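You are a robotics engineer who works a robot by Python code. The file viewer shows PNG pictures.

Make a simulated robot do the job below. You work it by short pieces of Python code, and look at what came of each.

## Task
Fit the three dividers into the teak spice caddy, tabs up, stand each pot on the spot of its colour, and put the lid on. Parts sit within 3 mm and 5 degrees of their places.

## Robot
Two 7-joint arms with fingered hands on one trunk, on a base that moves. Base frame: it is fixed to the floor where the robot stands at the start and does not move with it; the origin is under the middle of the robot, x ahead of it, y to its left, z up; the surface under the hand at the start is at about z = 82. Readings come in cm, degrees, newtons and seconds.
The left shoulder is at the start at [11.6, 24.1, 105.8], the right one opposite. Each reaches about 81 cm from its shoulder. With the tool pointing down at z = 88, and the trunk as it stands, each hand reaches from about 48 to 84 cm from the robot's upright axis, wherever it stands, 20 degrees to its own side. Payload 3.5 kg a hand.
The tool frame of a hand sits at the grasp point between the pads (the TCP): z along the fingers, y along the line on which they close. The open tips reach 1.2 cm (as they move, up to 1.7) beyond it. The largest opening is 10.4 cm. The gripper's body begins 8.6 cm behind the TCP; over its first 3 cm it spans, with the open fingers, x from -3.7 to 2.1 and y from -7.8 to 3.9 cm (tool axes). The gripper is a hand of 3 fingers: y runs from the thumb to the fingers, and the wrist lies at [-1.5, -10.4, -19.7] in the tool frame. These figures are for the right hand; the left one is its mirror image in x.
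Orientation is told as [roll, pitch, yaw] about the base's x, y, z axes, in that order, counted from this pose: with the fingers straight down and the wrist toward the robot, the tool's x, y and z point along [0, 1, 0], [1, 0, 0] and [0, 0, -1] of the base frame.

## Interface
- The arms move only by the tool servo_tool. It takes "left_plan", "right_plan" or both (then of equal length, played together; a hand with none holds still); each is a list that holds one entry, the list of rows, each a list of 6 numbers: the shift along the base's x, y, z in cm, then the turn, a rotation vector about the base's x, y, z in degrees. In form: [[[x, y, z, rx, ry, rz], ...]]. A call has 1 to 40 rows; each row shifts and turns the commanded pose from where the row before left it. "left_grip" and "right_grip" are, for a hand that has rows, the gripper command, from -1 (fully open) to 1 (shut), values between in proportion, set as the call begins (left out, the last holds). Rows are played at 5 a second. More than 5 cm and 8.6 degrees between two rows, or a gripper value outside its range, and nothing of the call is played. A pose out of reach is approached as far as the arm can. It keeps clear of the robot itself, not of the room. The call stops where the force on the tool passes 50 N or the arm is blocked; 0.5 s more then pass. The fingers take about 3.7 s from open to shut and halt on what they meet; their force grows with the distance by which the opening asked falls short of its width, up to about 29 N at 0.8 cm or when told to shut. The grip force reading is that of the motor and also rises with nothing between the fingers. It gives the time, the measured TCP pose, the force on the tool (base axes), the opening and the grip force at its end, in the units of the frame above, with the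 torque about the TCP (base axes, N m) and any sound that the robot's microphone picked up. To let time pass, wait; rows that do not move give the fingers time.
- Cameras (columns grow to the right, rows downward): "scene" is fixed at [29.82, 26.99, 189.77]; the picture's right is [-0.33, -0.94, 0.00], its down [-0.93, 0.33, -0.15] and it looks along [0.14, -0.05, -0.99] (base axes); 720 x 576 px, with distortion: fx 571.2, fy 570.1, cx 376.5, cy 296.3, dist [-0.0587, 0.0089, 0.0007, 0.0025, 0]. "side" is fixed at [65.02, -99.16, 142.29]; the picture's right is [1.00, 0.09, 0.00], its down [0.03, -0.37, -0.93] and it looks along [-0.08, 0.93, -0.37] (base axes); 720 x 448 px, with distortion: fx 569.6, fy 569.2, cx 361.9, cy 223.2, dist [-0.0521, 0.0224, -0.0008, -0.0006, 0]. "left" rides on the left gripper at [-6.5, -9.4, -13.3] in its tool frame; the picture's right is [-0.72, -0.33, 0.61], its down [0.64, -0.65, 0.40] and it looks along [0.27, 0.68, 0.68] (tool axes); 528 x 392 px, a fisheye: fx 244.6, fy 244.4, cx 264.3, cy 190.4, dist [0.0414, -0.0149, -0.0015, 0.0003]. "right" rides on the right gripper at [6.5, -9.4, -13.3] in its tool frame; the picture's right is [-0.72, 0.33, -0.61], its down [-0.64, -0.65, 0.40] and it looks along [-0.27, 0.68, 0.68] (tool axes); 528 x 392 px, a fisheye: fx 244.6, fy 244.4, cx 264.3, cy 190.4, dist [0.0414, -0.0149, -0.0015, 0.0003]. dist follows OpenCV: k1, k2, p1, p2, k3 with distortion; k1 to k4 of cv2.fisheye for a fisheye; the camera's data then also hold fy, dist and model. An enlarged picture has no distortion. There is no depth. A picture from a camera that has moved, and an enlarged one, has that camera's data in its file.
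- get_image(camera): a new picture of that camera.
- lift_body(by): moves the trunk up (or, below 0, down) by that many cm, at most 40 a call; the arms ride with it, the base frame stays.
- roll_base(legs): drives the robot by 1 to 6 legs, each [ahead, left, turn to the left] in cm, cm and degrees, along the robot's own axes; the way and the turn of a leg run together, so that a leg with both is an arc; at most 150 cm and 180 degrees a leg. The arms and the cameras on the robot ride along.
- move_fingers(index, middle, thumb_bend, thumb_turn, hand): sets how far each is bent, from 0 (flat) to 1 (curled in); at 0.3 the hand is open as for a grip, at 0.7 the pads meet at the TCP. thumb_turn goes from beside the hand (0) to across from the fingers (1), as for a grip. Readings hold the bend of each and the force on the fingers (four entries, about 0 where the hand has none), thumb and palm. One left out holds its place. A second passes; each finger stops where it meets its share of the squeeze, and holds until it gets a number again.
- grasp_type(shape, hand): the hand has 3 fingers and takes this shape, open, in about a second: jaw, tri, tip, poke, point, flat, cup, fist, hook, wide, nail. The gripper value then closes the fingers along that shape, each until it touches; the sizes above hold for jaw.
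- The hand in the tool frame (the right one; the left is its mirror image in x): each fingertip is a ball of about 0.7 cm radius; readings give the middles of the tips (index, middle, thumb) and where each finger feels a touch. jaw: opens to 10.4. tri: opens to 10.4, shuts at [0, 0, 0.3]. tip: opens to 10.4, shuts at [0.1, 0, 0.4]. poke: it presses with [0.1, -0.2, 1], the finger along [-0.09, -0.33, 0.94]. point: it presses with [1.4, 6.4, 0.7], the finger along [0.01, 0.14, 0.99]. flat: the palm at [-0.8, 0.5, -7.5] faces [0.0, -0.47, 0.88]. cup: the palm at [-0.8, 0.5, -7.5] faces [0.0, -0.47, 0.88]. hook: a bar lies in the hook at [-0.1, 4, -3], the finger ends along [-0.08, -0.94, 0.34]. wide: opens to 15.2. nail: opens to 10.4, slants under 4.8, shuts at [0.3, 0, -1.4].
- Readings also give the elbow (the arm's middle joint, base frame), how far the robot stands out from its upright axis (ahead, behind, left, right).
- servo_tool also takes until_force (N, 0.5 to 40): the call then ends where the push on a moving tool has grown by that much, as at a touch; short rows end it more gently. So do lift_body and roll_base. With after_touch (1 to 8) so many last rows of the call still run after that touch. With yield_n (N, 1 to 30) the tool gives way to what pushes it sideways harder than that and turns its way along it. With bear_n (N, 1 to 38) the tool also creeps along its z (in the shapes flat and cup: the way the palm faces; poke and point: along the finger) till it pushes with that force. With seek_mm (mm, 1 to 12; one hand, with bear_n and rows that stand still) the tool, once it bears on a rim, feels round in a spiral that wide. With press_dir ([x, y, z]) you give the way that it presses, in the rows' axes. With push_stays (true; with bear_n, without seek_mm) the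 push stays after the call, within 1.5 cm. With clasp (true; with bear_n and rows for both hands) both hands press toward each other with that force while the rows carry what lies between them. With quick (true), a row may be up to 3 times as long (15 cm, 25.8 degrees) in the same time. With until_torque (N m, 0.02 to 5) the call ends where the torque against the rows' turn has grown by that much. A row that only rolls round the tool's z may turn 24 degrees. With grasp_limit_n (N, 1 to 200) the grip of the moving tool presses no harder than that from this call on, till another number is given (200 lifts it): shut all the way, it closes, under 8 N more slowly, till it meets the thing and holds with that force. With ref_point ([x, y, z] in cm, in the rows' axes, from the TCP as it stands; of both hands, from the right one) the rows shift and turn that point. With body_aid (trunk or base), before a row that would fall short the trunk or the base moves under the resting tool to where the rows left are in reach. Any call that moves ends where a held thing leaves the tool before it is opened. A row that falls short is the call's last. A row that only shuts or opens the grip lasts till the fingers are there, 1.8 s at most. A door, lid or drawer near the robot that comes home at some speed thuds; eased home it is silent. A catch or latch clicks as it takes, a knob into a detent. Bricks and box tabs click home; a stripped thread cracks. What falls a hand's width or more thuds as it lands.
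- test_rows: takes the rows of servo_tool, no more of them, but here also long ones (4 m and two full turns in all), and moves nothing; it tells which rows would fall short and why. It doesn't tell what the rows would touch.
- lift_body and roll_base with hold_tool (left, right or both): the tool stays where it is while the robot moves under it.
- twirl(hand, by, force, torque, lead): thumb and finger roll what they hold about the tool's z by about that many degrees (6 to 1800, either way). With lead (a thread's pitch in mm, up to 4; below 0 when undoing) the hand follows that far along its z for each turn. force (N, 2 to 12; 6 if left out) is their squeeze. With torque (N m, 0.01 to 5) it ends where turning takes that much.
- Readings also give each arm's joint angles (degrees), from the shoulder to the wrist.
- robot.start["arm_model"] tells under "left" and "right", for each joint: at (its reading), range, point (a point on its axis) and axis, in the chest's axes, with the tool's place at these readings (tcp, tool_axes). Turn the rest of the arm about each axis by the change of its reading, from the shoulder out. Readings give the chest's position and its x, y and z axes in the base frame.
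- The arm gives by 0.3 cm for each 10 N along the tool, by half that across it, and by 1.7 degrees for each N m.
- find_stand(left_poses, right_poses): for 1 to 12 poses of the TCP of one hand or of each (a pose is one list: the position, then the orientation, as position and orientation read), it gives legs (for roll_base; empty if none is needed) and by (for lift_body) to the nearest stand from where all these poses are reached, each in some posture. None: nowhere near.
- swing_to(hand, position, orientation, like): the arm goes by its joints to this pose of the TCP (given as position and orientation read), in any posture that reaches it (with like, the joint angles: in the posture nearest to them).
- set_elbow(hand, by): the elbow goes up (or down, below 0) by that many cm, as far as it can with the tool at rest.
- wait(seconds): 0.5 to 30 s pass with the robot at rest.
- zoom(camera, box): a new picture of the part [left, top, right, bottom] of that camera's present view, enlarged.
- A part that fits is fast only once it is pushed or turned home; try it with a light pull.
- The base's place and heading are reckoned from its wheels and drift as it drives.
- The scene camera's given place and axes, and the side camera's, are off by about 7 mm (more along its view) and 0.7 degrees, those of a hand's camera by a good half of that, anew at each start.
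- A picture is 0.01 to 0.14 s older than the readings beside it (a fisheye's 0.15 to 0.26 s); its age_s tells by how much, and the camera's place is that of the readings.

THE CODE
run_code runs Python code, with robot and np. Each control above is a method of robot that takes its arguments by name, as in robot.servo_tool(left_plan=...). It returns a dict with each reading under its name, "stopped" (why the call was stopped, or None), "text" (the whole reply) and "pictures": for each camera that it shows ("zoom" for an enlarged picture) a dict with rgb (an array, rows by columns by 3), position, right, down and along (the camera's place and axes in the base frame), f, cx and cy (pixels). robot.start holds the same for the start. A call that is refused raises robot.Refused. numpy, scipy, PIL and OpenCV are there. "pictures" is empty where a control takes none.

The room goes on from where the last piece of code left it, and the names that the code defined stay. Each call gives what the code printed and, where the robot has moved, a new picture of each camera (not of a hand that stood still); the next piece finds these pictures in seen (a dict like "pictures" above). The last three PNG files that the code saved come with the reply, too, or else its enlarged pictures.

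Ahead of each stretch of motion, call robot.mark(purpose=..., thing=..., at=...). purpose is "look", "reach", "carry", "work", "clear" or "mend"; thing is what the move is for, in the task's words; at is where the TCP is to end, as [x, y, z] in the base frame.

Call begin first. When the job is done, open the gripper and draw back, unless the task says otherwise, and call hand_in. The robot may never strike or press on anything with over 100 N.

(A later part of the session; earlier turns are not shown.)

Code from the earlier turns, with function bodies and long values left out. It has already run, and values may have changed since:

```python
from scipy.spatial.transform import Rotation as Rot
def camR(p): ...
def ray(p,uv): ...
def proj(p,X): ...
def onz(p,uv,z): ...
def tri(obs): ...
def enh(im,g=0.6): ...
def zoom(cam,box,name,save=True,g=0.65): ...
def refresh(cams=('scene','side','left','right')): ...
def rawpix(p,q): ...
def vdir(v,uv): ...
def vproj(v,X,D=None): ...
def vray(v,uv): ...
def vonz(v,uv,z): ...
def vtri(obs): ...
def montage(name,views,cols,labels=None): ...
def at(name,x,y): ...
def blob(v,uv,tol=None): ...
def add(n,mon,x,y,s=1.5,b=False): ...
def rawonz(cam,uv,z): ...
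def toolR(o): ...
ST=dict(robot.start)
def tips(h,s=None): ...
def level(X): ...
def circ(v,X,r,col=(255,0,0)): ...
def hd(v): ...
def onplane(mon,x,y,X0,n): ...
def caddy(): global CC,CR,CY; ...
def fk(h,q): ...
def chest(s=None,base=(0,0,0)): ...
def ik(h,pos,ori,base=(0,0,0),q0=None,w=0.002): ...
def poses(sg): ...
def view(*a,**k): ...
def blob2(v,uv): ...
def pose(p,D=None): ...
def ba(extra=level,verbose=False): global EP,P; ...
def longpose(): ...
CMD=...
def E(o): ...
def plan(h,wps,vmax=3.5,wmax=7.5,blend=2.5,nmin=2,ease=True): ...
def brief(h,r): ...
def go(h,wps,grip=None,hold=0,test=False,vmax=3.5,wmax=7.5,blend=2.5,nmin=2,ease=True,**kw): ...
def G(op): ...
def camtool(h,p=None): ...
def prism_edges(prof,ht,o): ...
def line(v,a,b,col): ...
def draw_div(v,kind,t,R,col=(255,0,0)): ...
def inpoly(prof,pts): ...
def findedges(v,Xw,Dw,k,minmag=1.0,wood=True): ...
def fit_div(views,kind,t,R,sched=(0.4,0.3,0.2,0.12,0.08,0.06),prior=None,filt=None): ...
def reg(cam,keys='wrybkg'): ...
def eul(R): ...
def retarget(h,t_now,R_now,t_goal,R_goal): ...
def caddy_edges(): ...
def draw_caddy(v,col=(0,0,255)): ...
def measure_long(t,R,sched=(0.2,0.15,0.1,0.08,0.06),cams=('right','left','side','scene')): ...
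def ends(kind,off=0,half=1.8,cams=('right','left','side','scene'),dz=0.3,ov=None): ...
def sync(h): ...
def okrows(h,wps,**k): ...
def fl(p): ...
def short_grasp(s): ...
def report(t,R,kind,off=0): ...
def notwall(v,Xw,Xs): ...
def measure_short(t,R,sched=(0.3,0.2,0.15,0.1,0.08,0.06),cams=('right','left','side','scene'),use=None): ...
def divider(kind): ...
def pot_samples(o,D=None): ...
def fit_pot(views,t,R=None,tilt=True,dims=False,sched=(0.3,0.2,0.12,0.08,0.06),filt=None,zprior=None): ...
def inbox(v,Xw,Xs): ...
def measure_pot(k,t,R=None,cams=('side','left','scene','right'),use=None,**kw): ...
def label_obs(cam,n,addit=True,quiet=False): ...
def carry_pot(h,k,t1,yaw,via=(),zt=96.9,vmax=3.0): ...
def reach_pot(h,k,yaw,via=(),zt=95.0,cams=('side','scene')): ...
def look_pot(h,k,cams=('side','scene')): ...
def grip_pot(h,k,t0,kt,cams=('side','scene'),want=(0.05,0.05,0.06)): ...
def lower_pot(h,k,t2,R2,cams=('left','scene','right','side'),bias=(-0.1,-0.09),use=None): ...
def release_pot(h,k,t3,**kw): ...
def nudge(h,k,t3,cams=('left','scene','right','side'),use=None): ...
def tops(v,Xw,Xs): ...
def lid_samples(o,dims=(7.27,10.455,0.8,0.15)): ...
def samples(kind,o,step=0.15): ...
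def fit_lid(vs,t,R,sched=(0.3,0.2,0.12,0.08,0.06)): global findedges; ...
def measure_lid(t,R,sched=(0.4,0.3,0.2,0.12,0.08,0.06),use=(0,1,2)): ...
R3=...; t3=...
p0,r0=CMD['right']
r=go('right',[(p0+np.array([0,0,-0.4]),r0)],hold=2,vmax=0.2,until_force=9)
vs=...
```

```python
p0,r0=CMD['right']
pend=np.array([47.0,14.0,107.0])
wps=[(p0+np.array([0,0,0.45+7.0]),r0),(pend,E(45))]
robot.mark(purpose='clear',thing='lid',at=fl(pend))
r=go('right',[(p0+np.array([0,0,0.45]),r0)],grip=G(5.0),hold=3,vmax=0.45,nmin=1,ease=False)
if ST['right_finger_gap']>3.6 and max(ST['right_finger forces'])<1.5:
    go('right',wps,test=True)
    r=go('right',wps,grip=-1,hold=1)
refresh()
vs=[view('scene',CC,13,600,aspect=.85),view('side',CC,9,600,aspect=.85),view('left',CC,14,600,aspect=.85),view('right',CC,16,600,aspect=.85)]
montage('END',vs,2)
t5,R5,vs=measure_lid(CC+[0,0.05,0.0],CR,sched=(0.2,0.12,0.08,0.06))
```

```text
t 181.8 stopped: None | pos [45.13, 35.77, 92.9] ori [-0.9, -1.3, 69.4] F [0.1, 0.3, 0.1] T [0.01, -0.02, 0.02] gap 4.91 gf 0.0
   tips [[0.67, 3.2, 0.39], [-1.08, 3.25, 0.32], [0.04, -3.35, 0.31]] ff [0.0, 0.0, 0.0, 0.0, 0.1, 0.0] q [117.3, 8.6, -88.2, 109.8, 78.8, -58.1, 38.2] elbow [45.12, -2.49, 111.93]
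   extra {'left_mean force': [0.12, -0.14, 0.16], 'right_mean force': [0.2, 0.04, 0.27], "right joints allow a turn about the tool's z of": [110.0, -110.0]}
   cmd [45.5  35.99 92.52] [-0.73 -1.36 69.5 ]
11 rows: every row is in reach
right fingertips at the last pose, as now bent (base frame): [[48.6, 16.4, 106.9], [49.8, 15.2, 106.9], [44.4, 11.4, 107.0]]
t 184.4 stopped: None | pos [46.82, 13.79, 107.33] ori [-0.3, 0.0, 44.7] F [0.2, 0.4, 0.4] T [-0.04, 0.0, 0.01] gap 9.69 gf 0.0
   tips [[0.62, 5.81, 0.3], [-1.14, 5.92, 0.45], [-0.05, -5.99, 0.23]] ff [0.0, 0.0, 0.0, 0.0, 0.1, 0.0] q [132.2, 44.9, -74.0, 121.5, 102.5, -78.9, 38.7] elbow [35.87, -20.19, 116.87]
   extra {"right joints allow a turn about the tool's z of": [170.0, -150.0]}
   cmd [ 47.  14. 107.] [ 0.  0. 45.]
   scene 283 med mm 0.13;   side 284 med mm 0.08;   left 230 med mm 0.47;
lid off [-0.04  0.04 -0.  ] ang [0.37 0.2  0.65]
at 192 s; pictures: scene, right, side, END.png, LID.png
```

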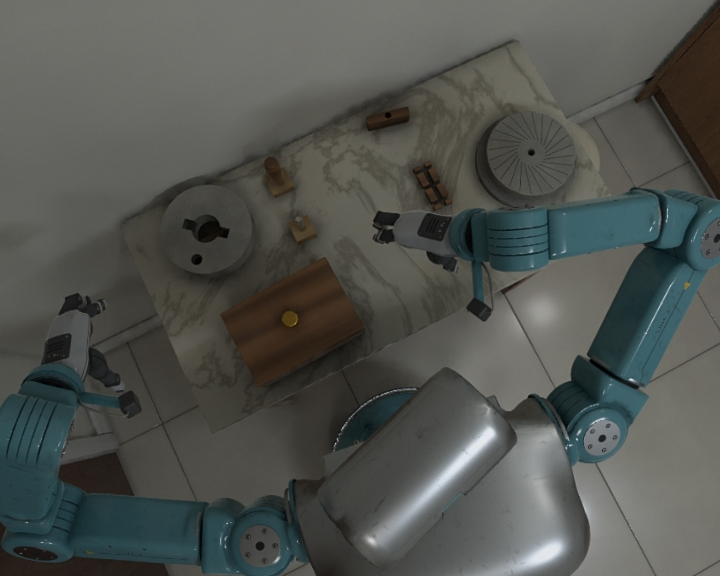

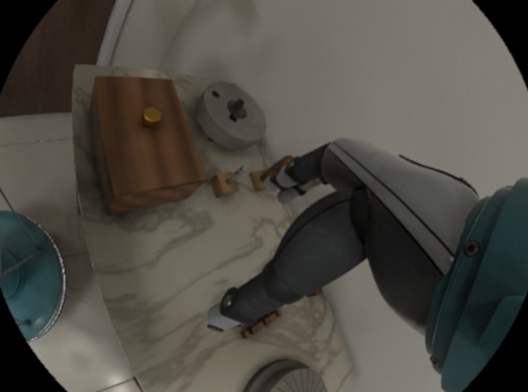

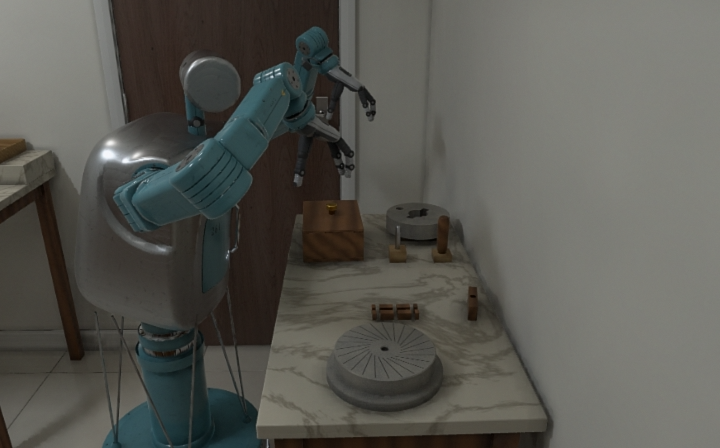

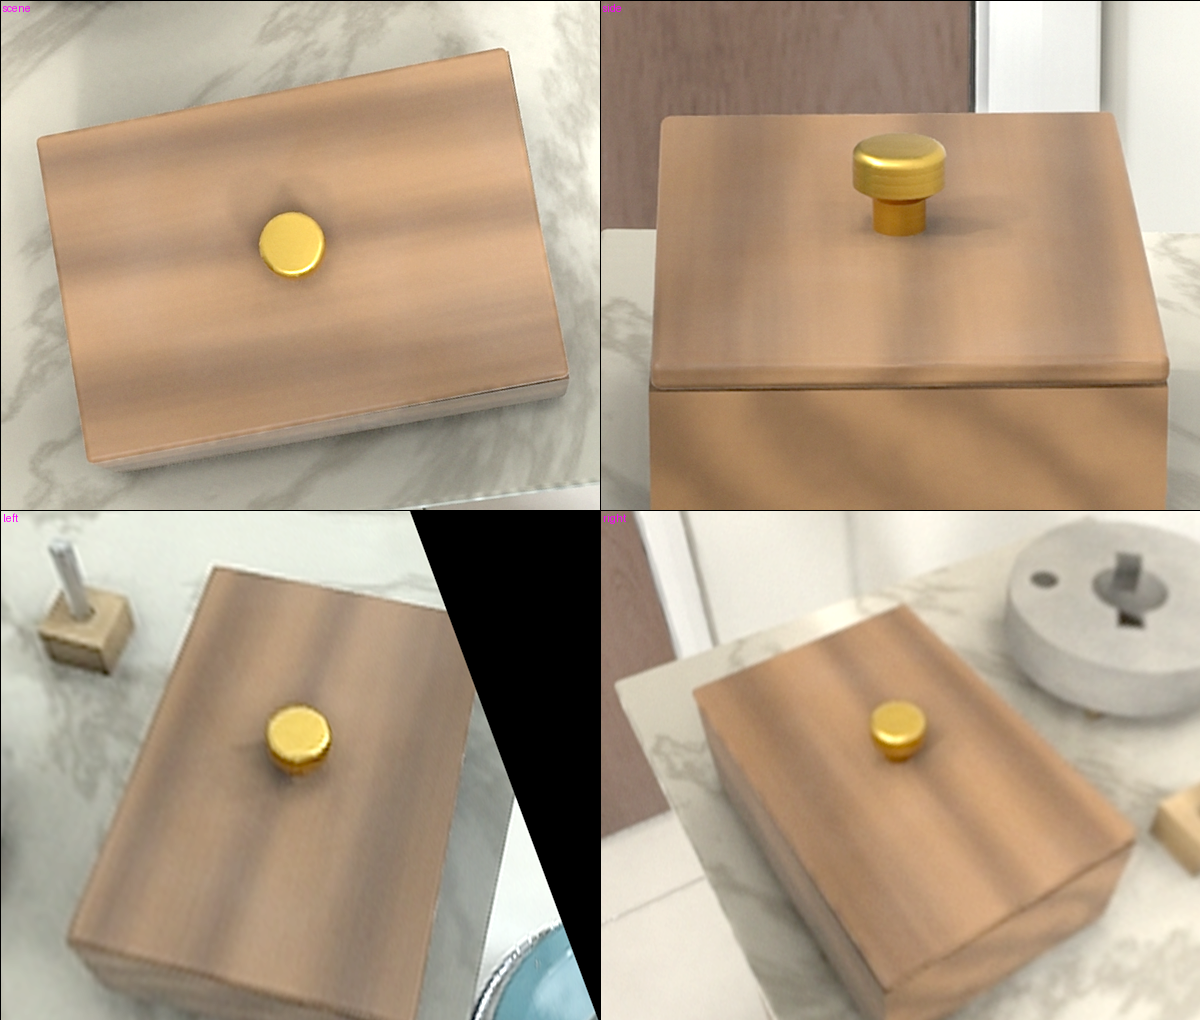

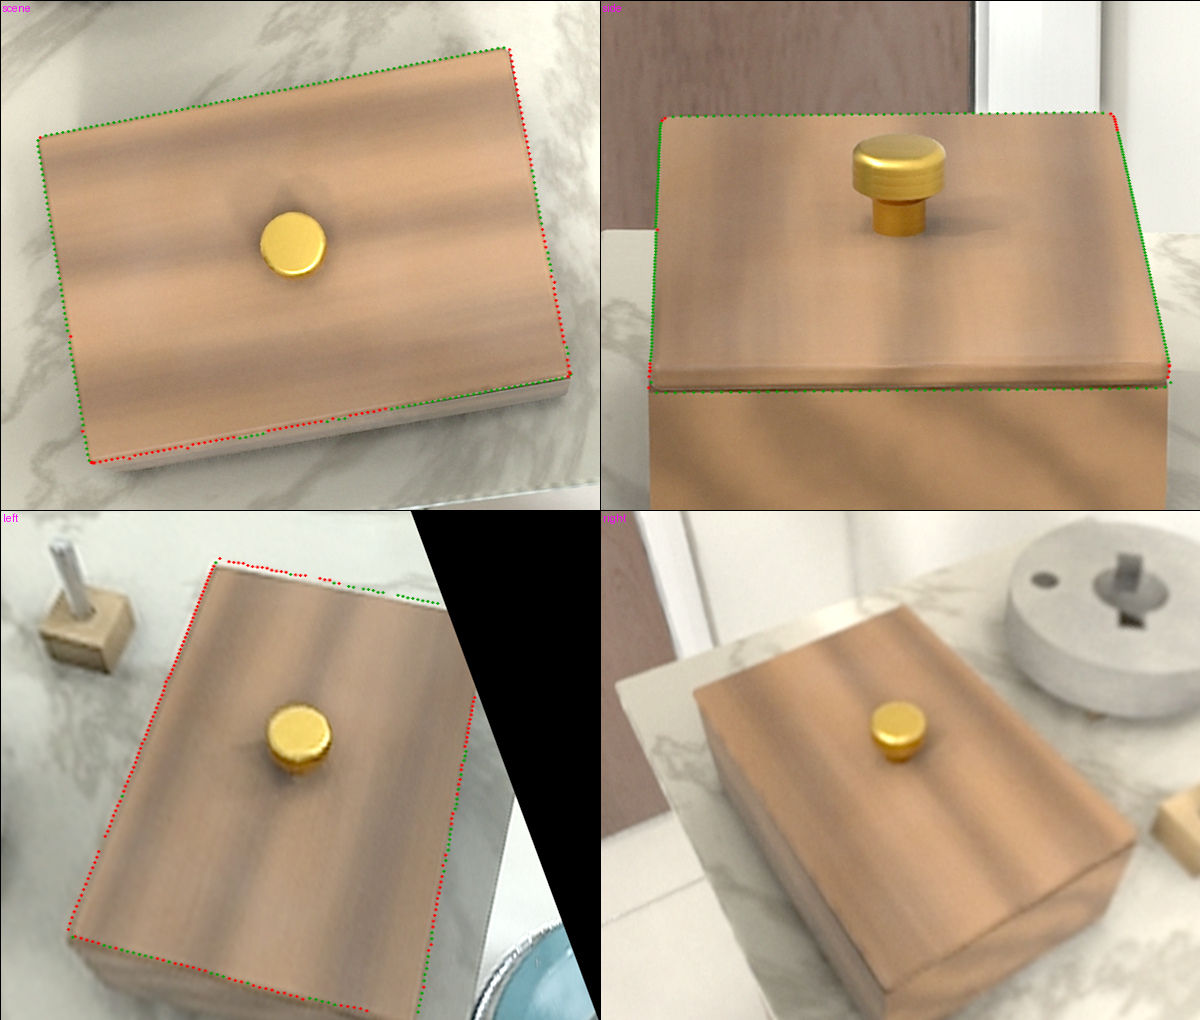

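```python
from PIL import Image
rows=[]
for c in ('scene','side'):
    a=robot.start['pictures'][c]['rgb']; b=robot.get_image(camera=c)['pictures'][c]['rgb']
    rows.append(np.hstack([a,b]))
im=np.vstack(rows).astype(float)
Image.fromarray(np.clip(im*1.7,0,255).astype(np.uint8)).save('CMP.png')
```

```text
at 194 s; pictures: CMP.png
```

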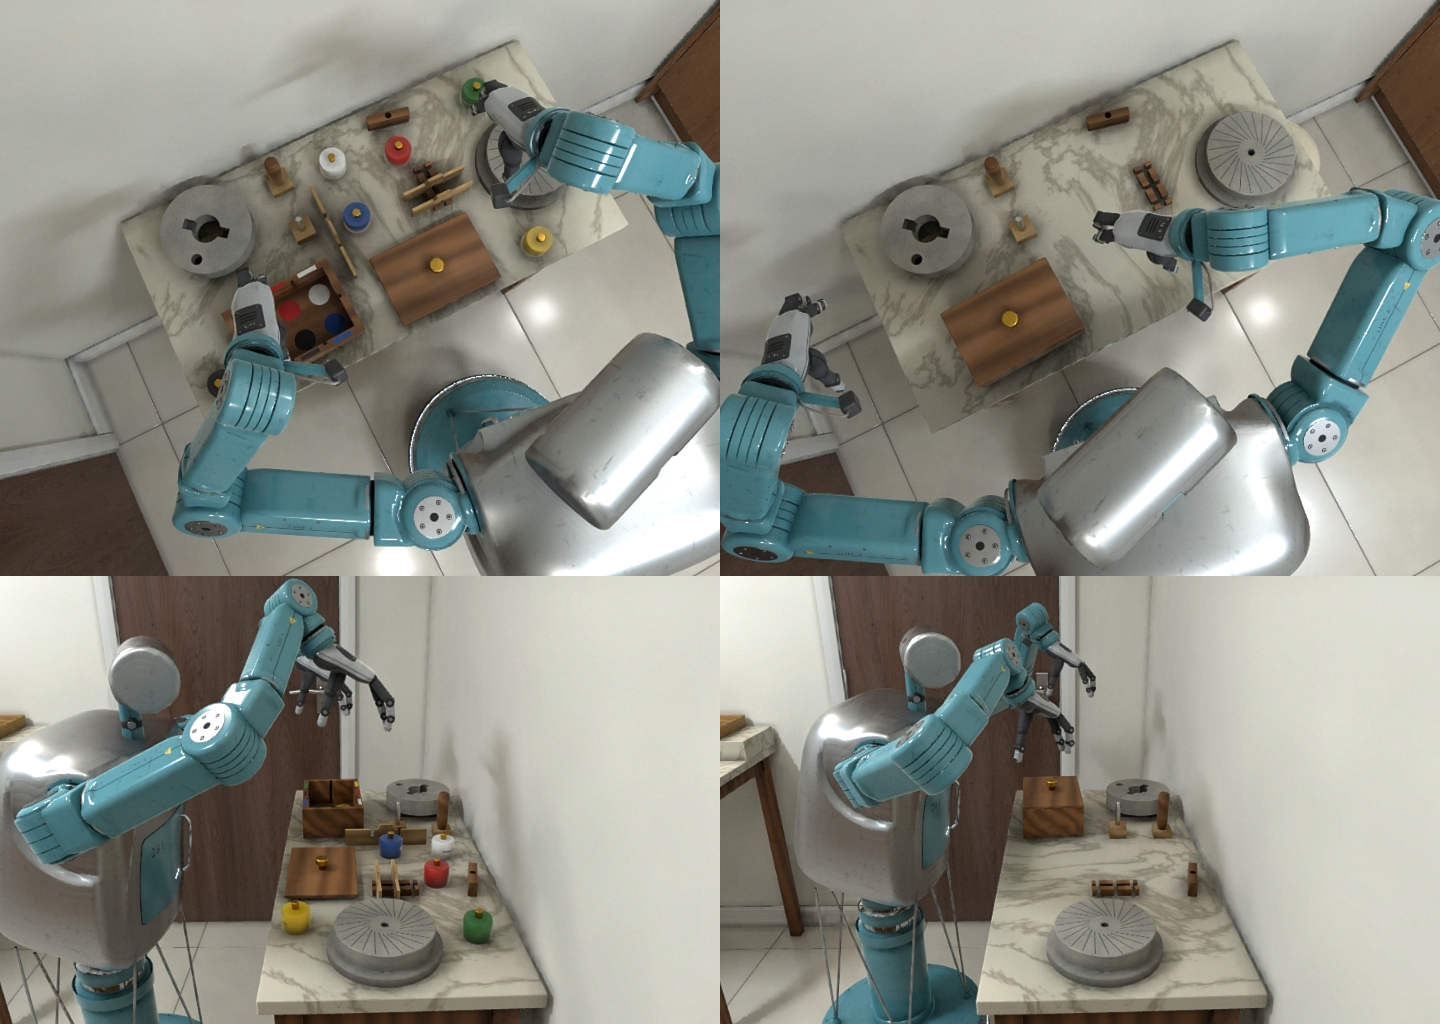

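```python
import cv2
def crop(rgb,box,s):
    x0,y0,x1,y1=box
    return cv2.resize(np.clip(rgb[y0:y1,x0:x1].astype(float)*2.0,0,255).astype(np.uint8),None,fx=s,fy=s,interpolation=cv2.INTER_CUBIC)
a=robot.start['pictures']; 
b={c:robot.get_image(camera=c)['pictures'][c] for c in ('scene','side')}
top=np.hstack([crop(a['scene']['rgb'],(280,175,400,285),5),crop(b['scene']['rgb'],(280,175,400,285),5)])
bot=np.hstack([crop(a['side']['rgb'],(330,220,450,290),5),crop(b['side']['rgb'],(330,220,450,290),5)])
Image.fromarray(np.vstack([top,bot])).save('CMP2.png')
```

```text
at 197 s; pictures: CMP2.png
```

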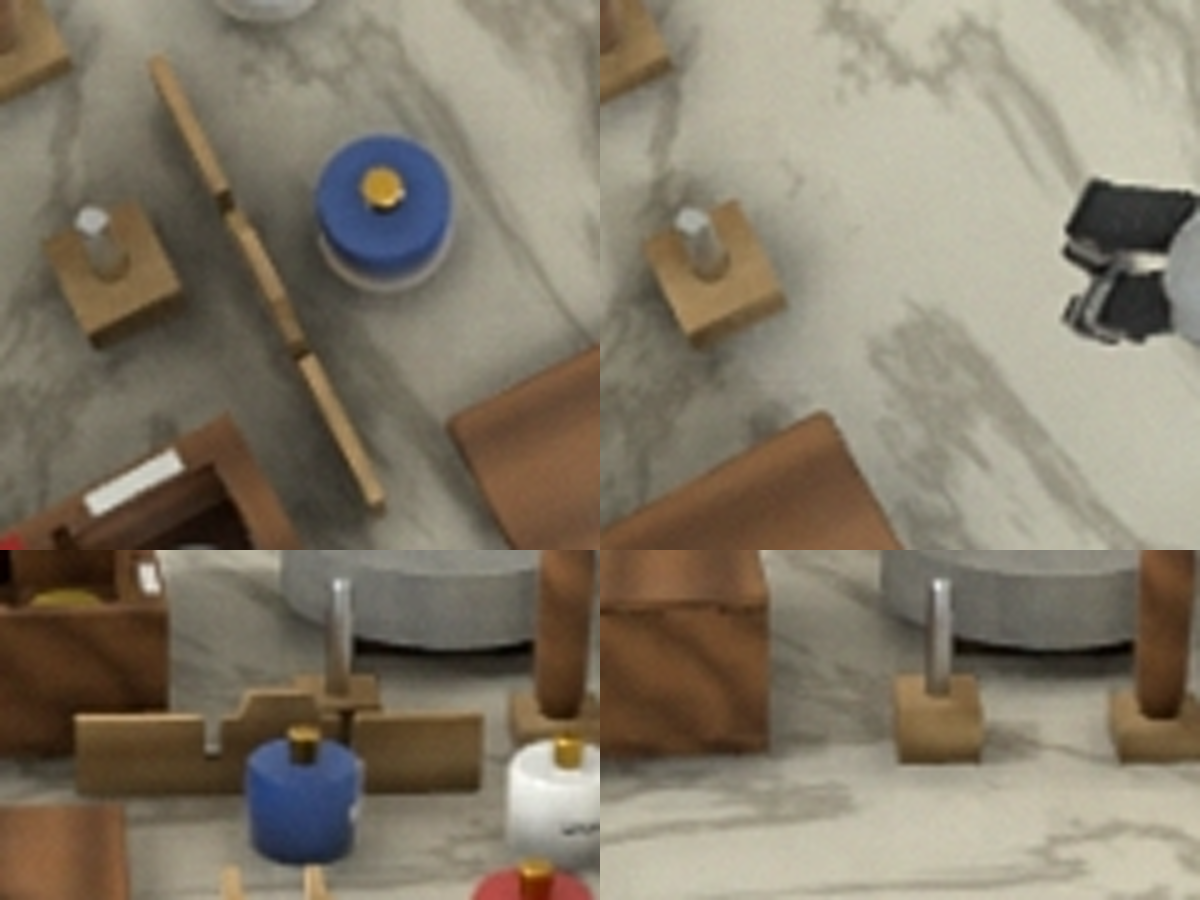

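Request:
hand_in()

```text
Handed in.
```

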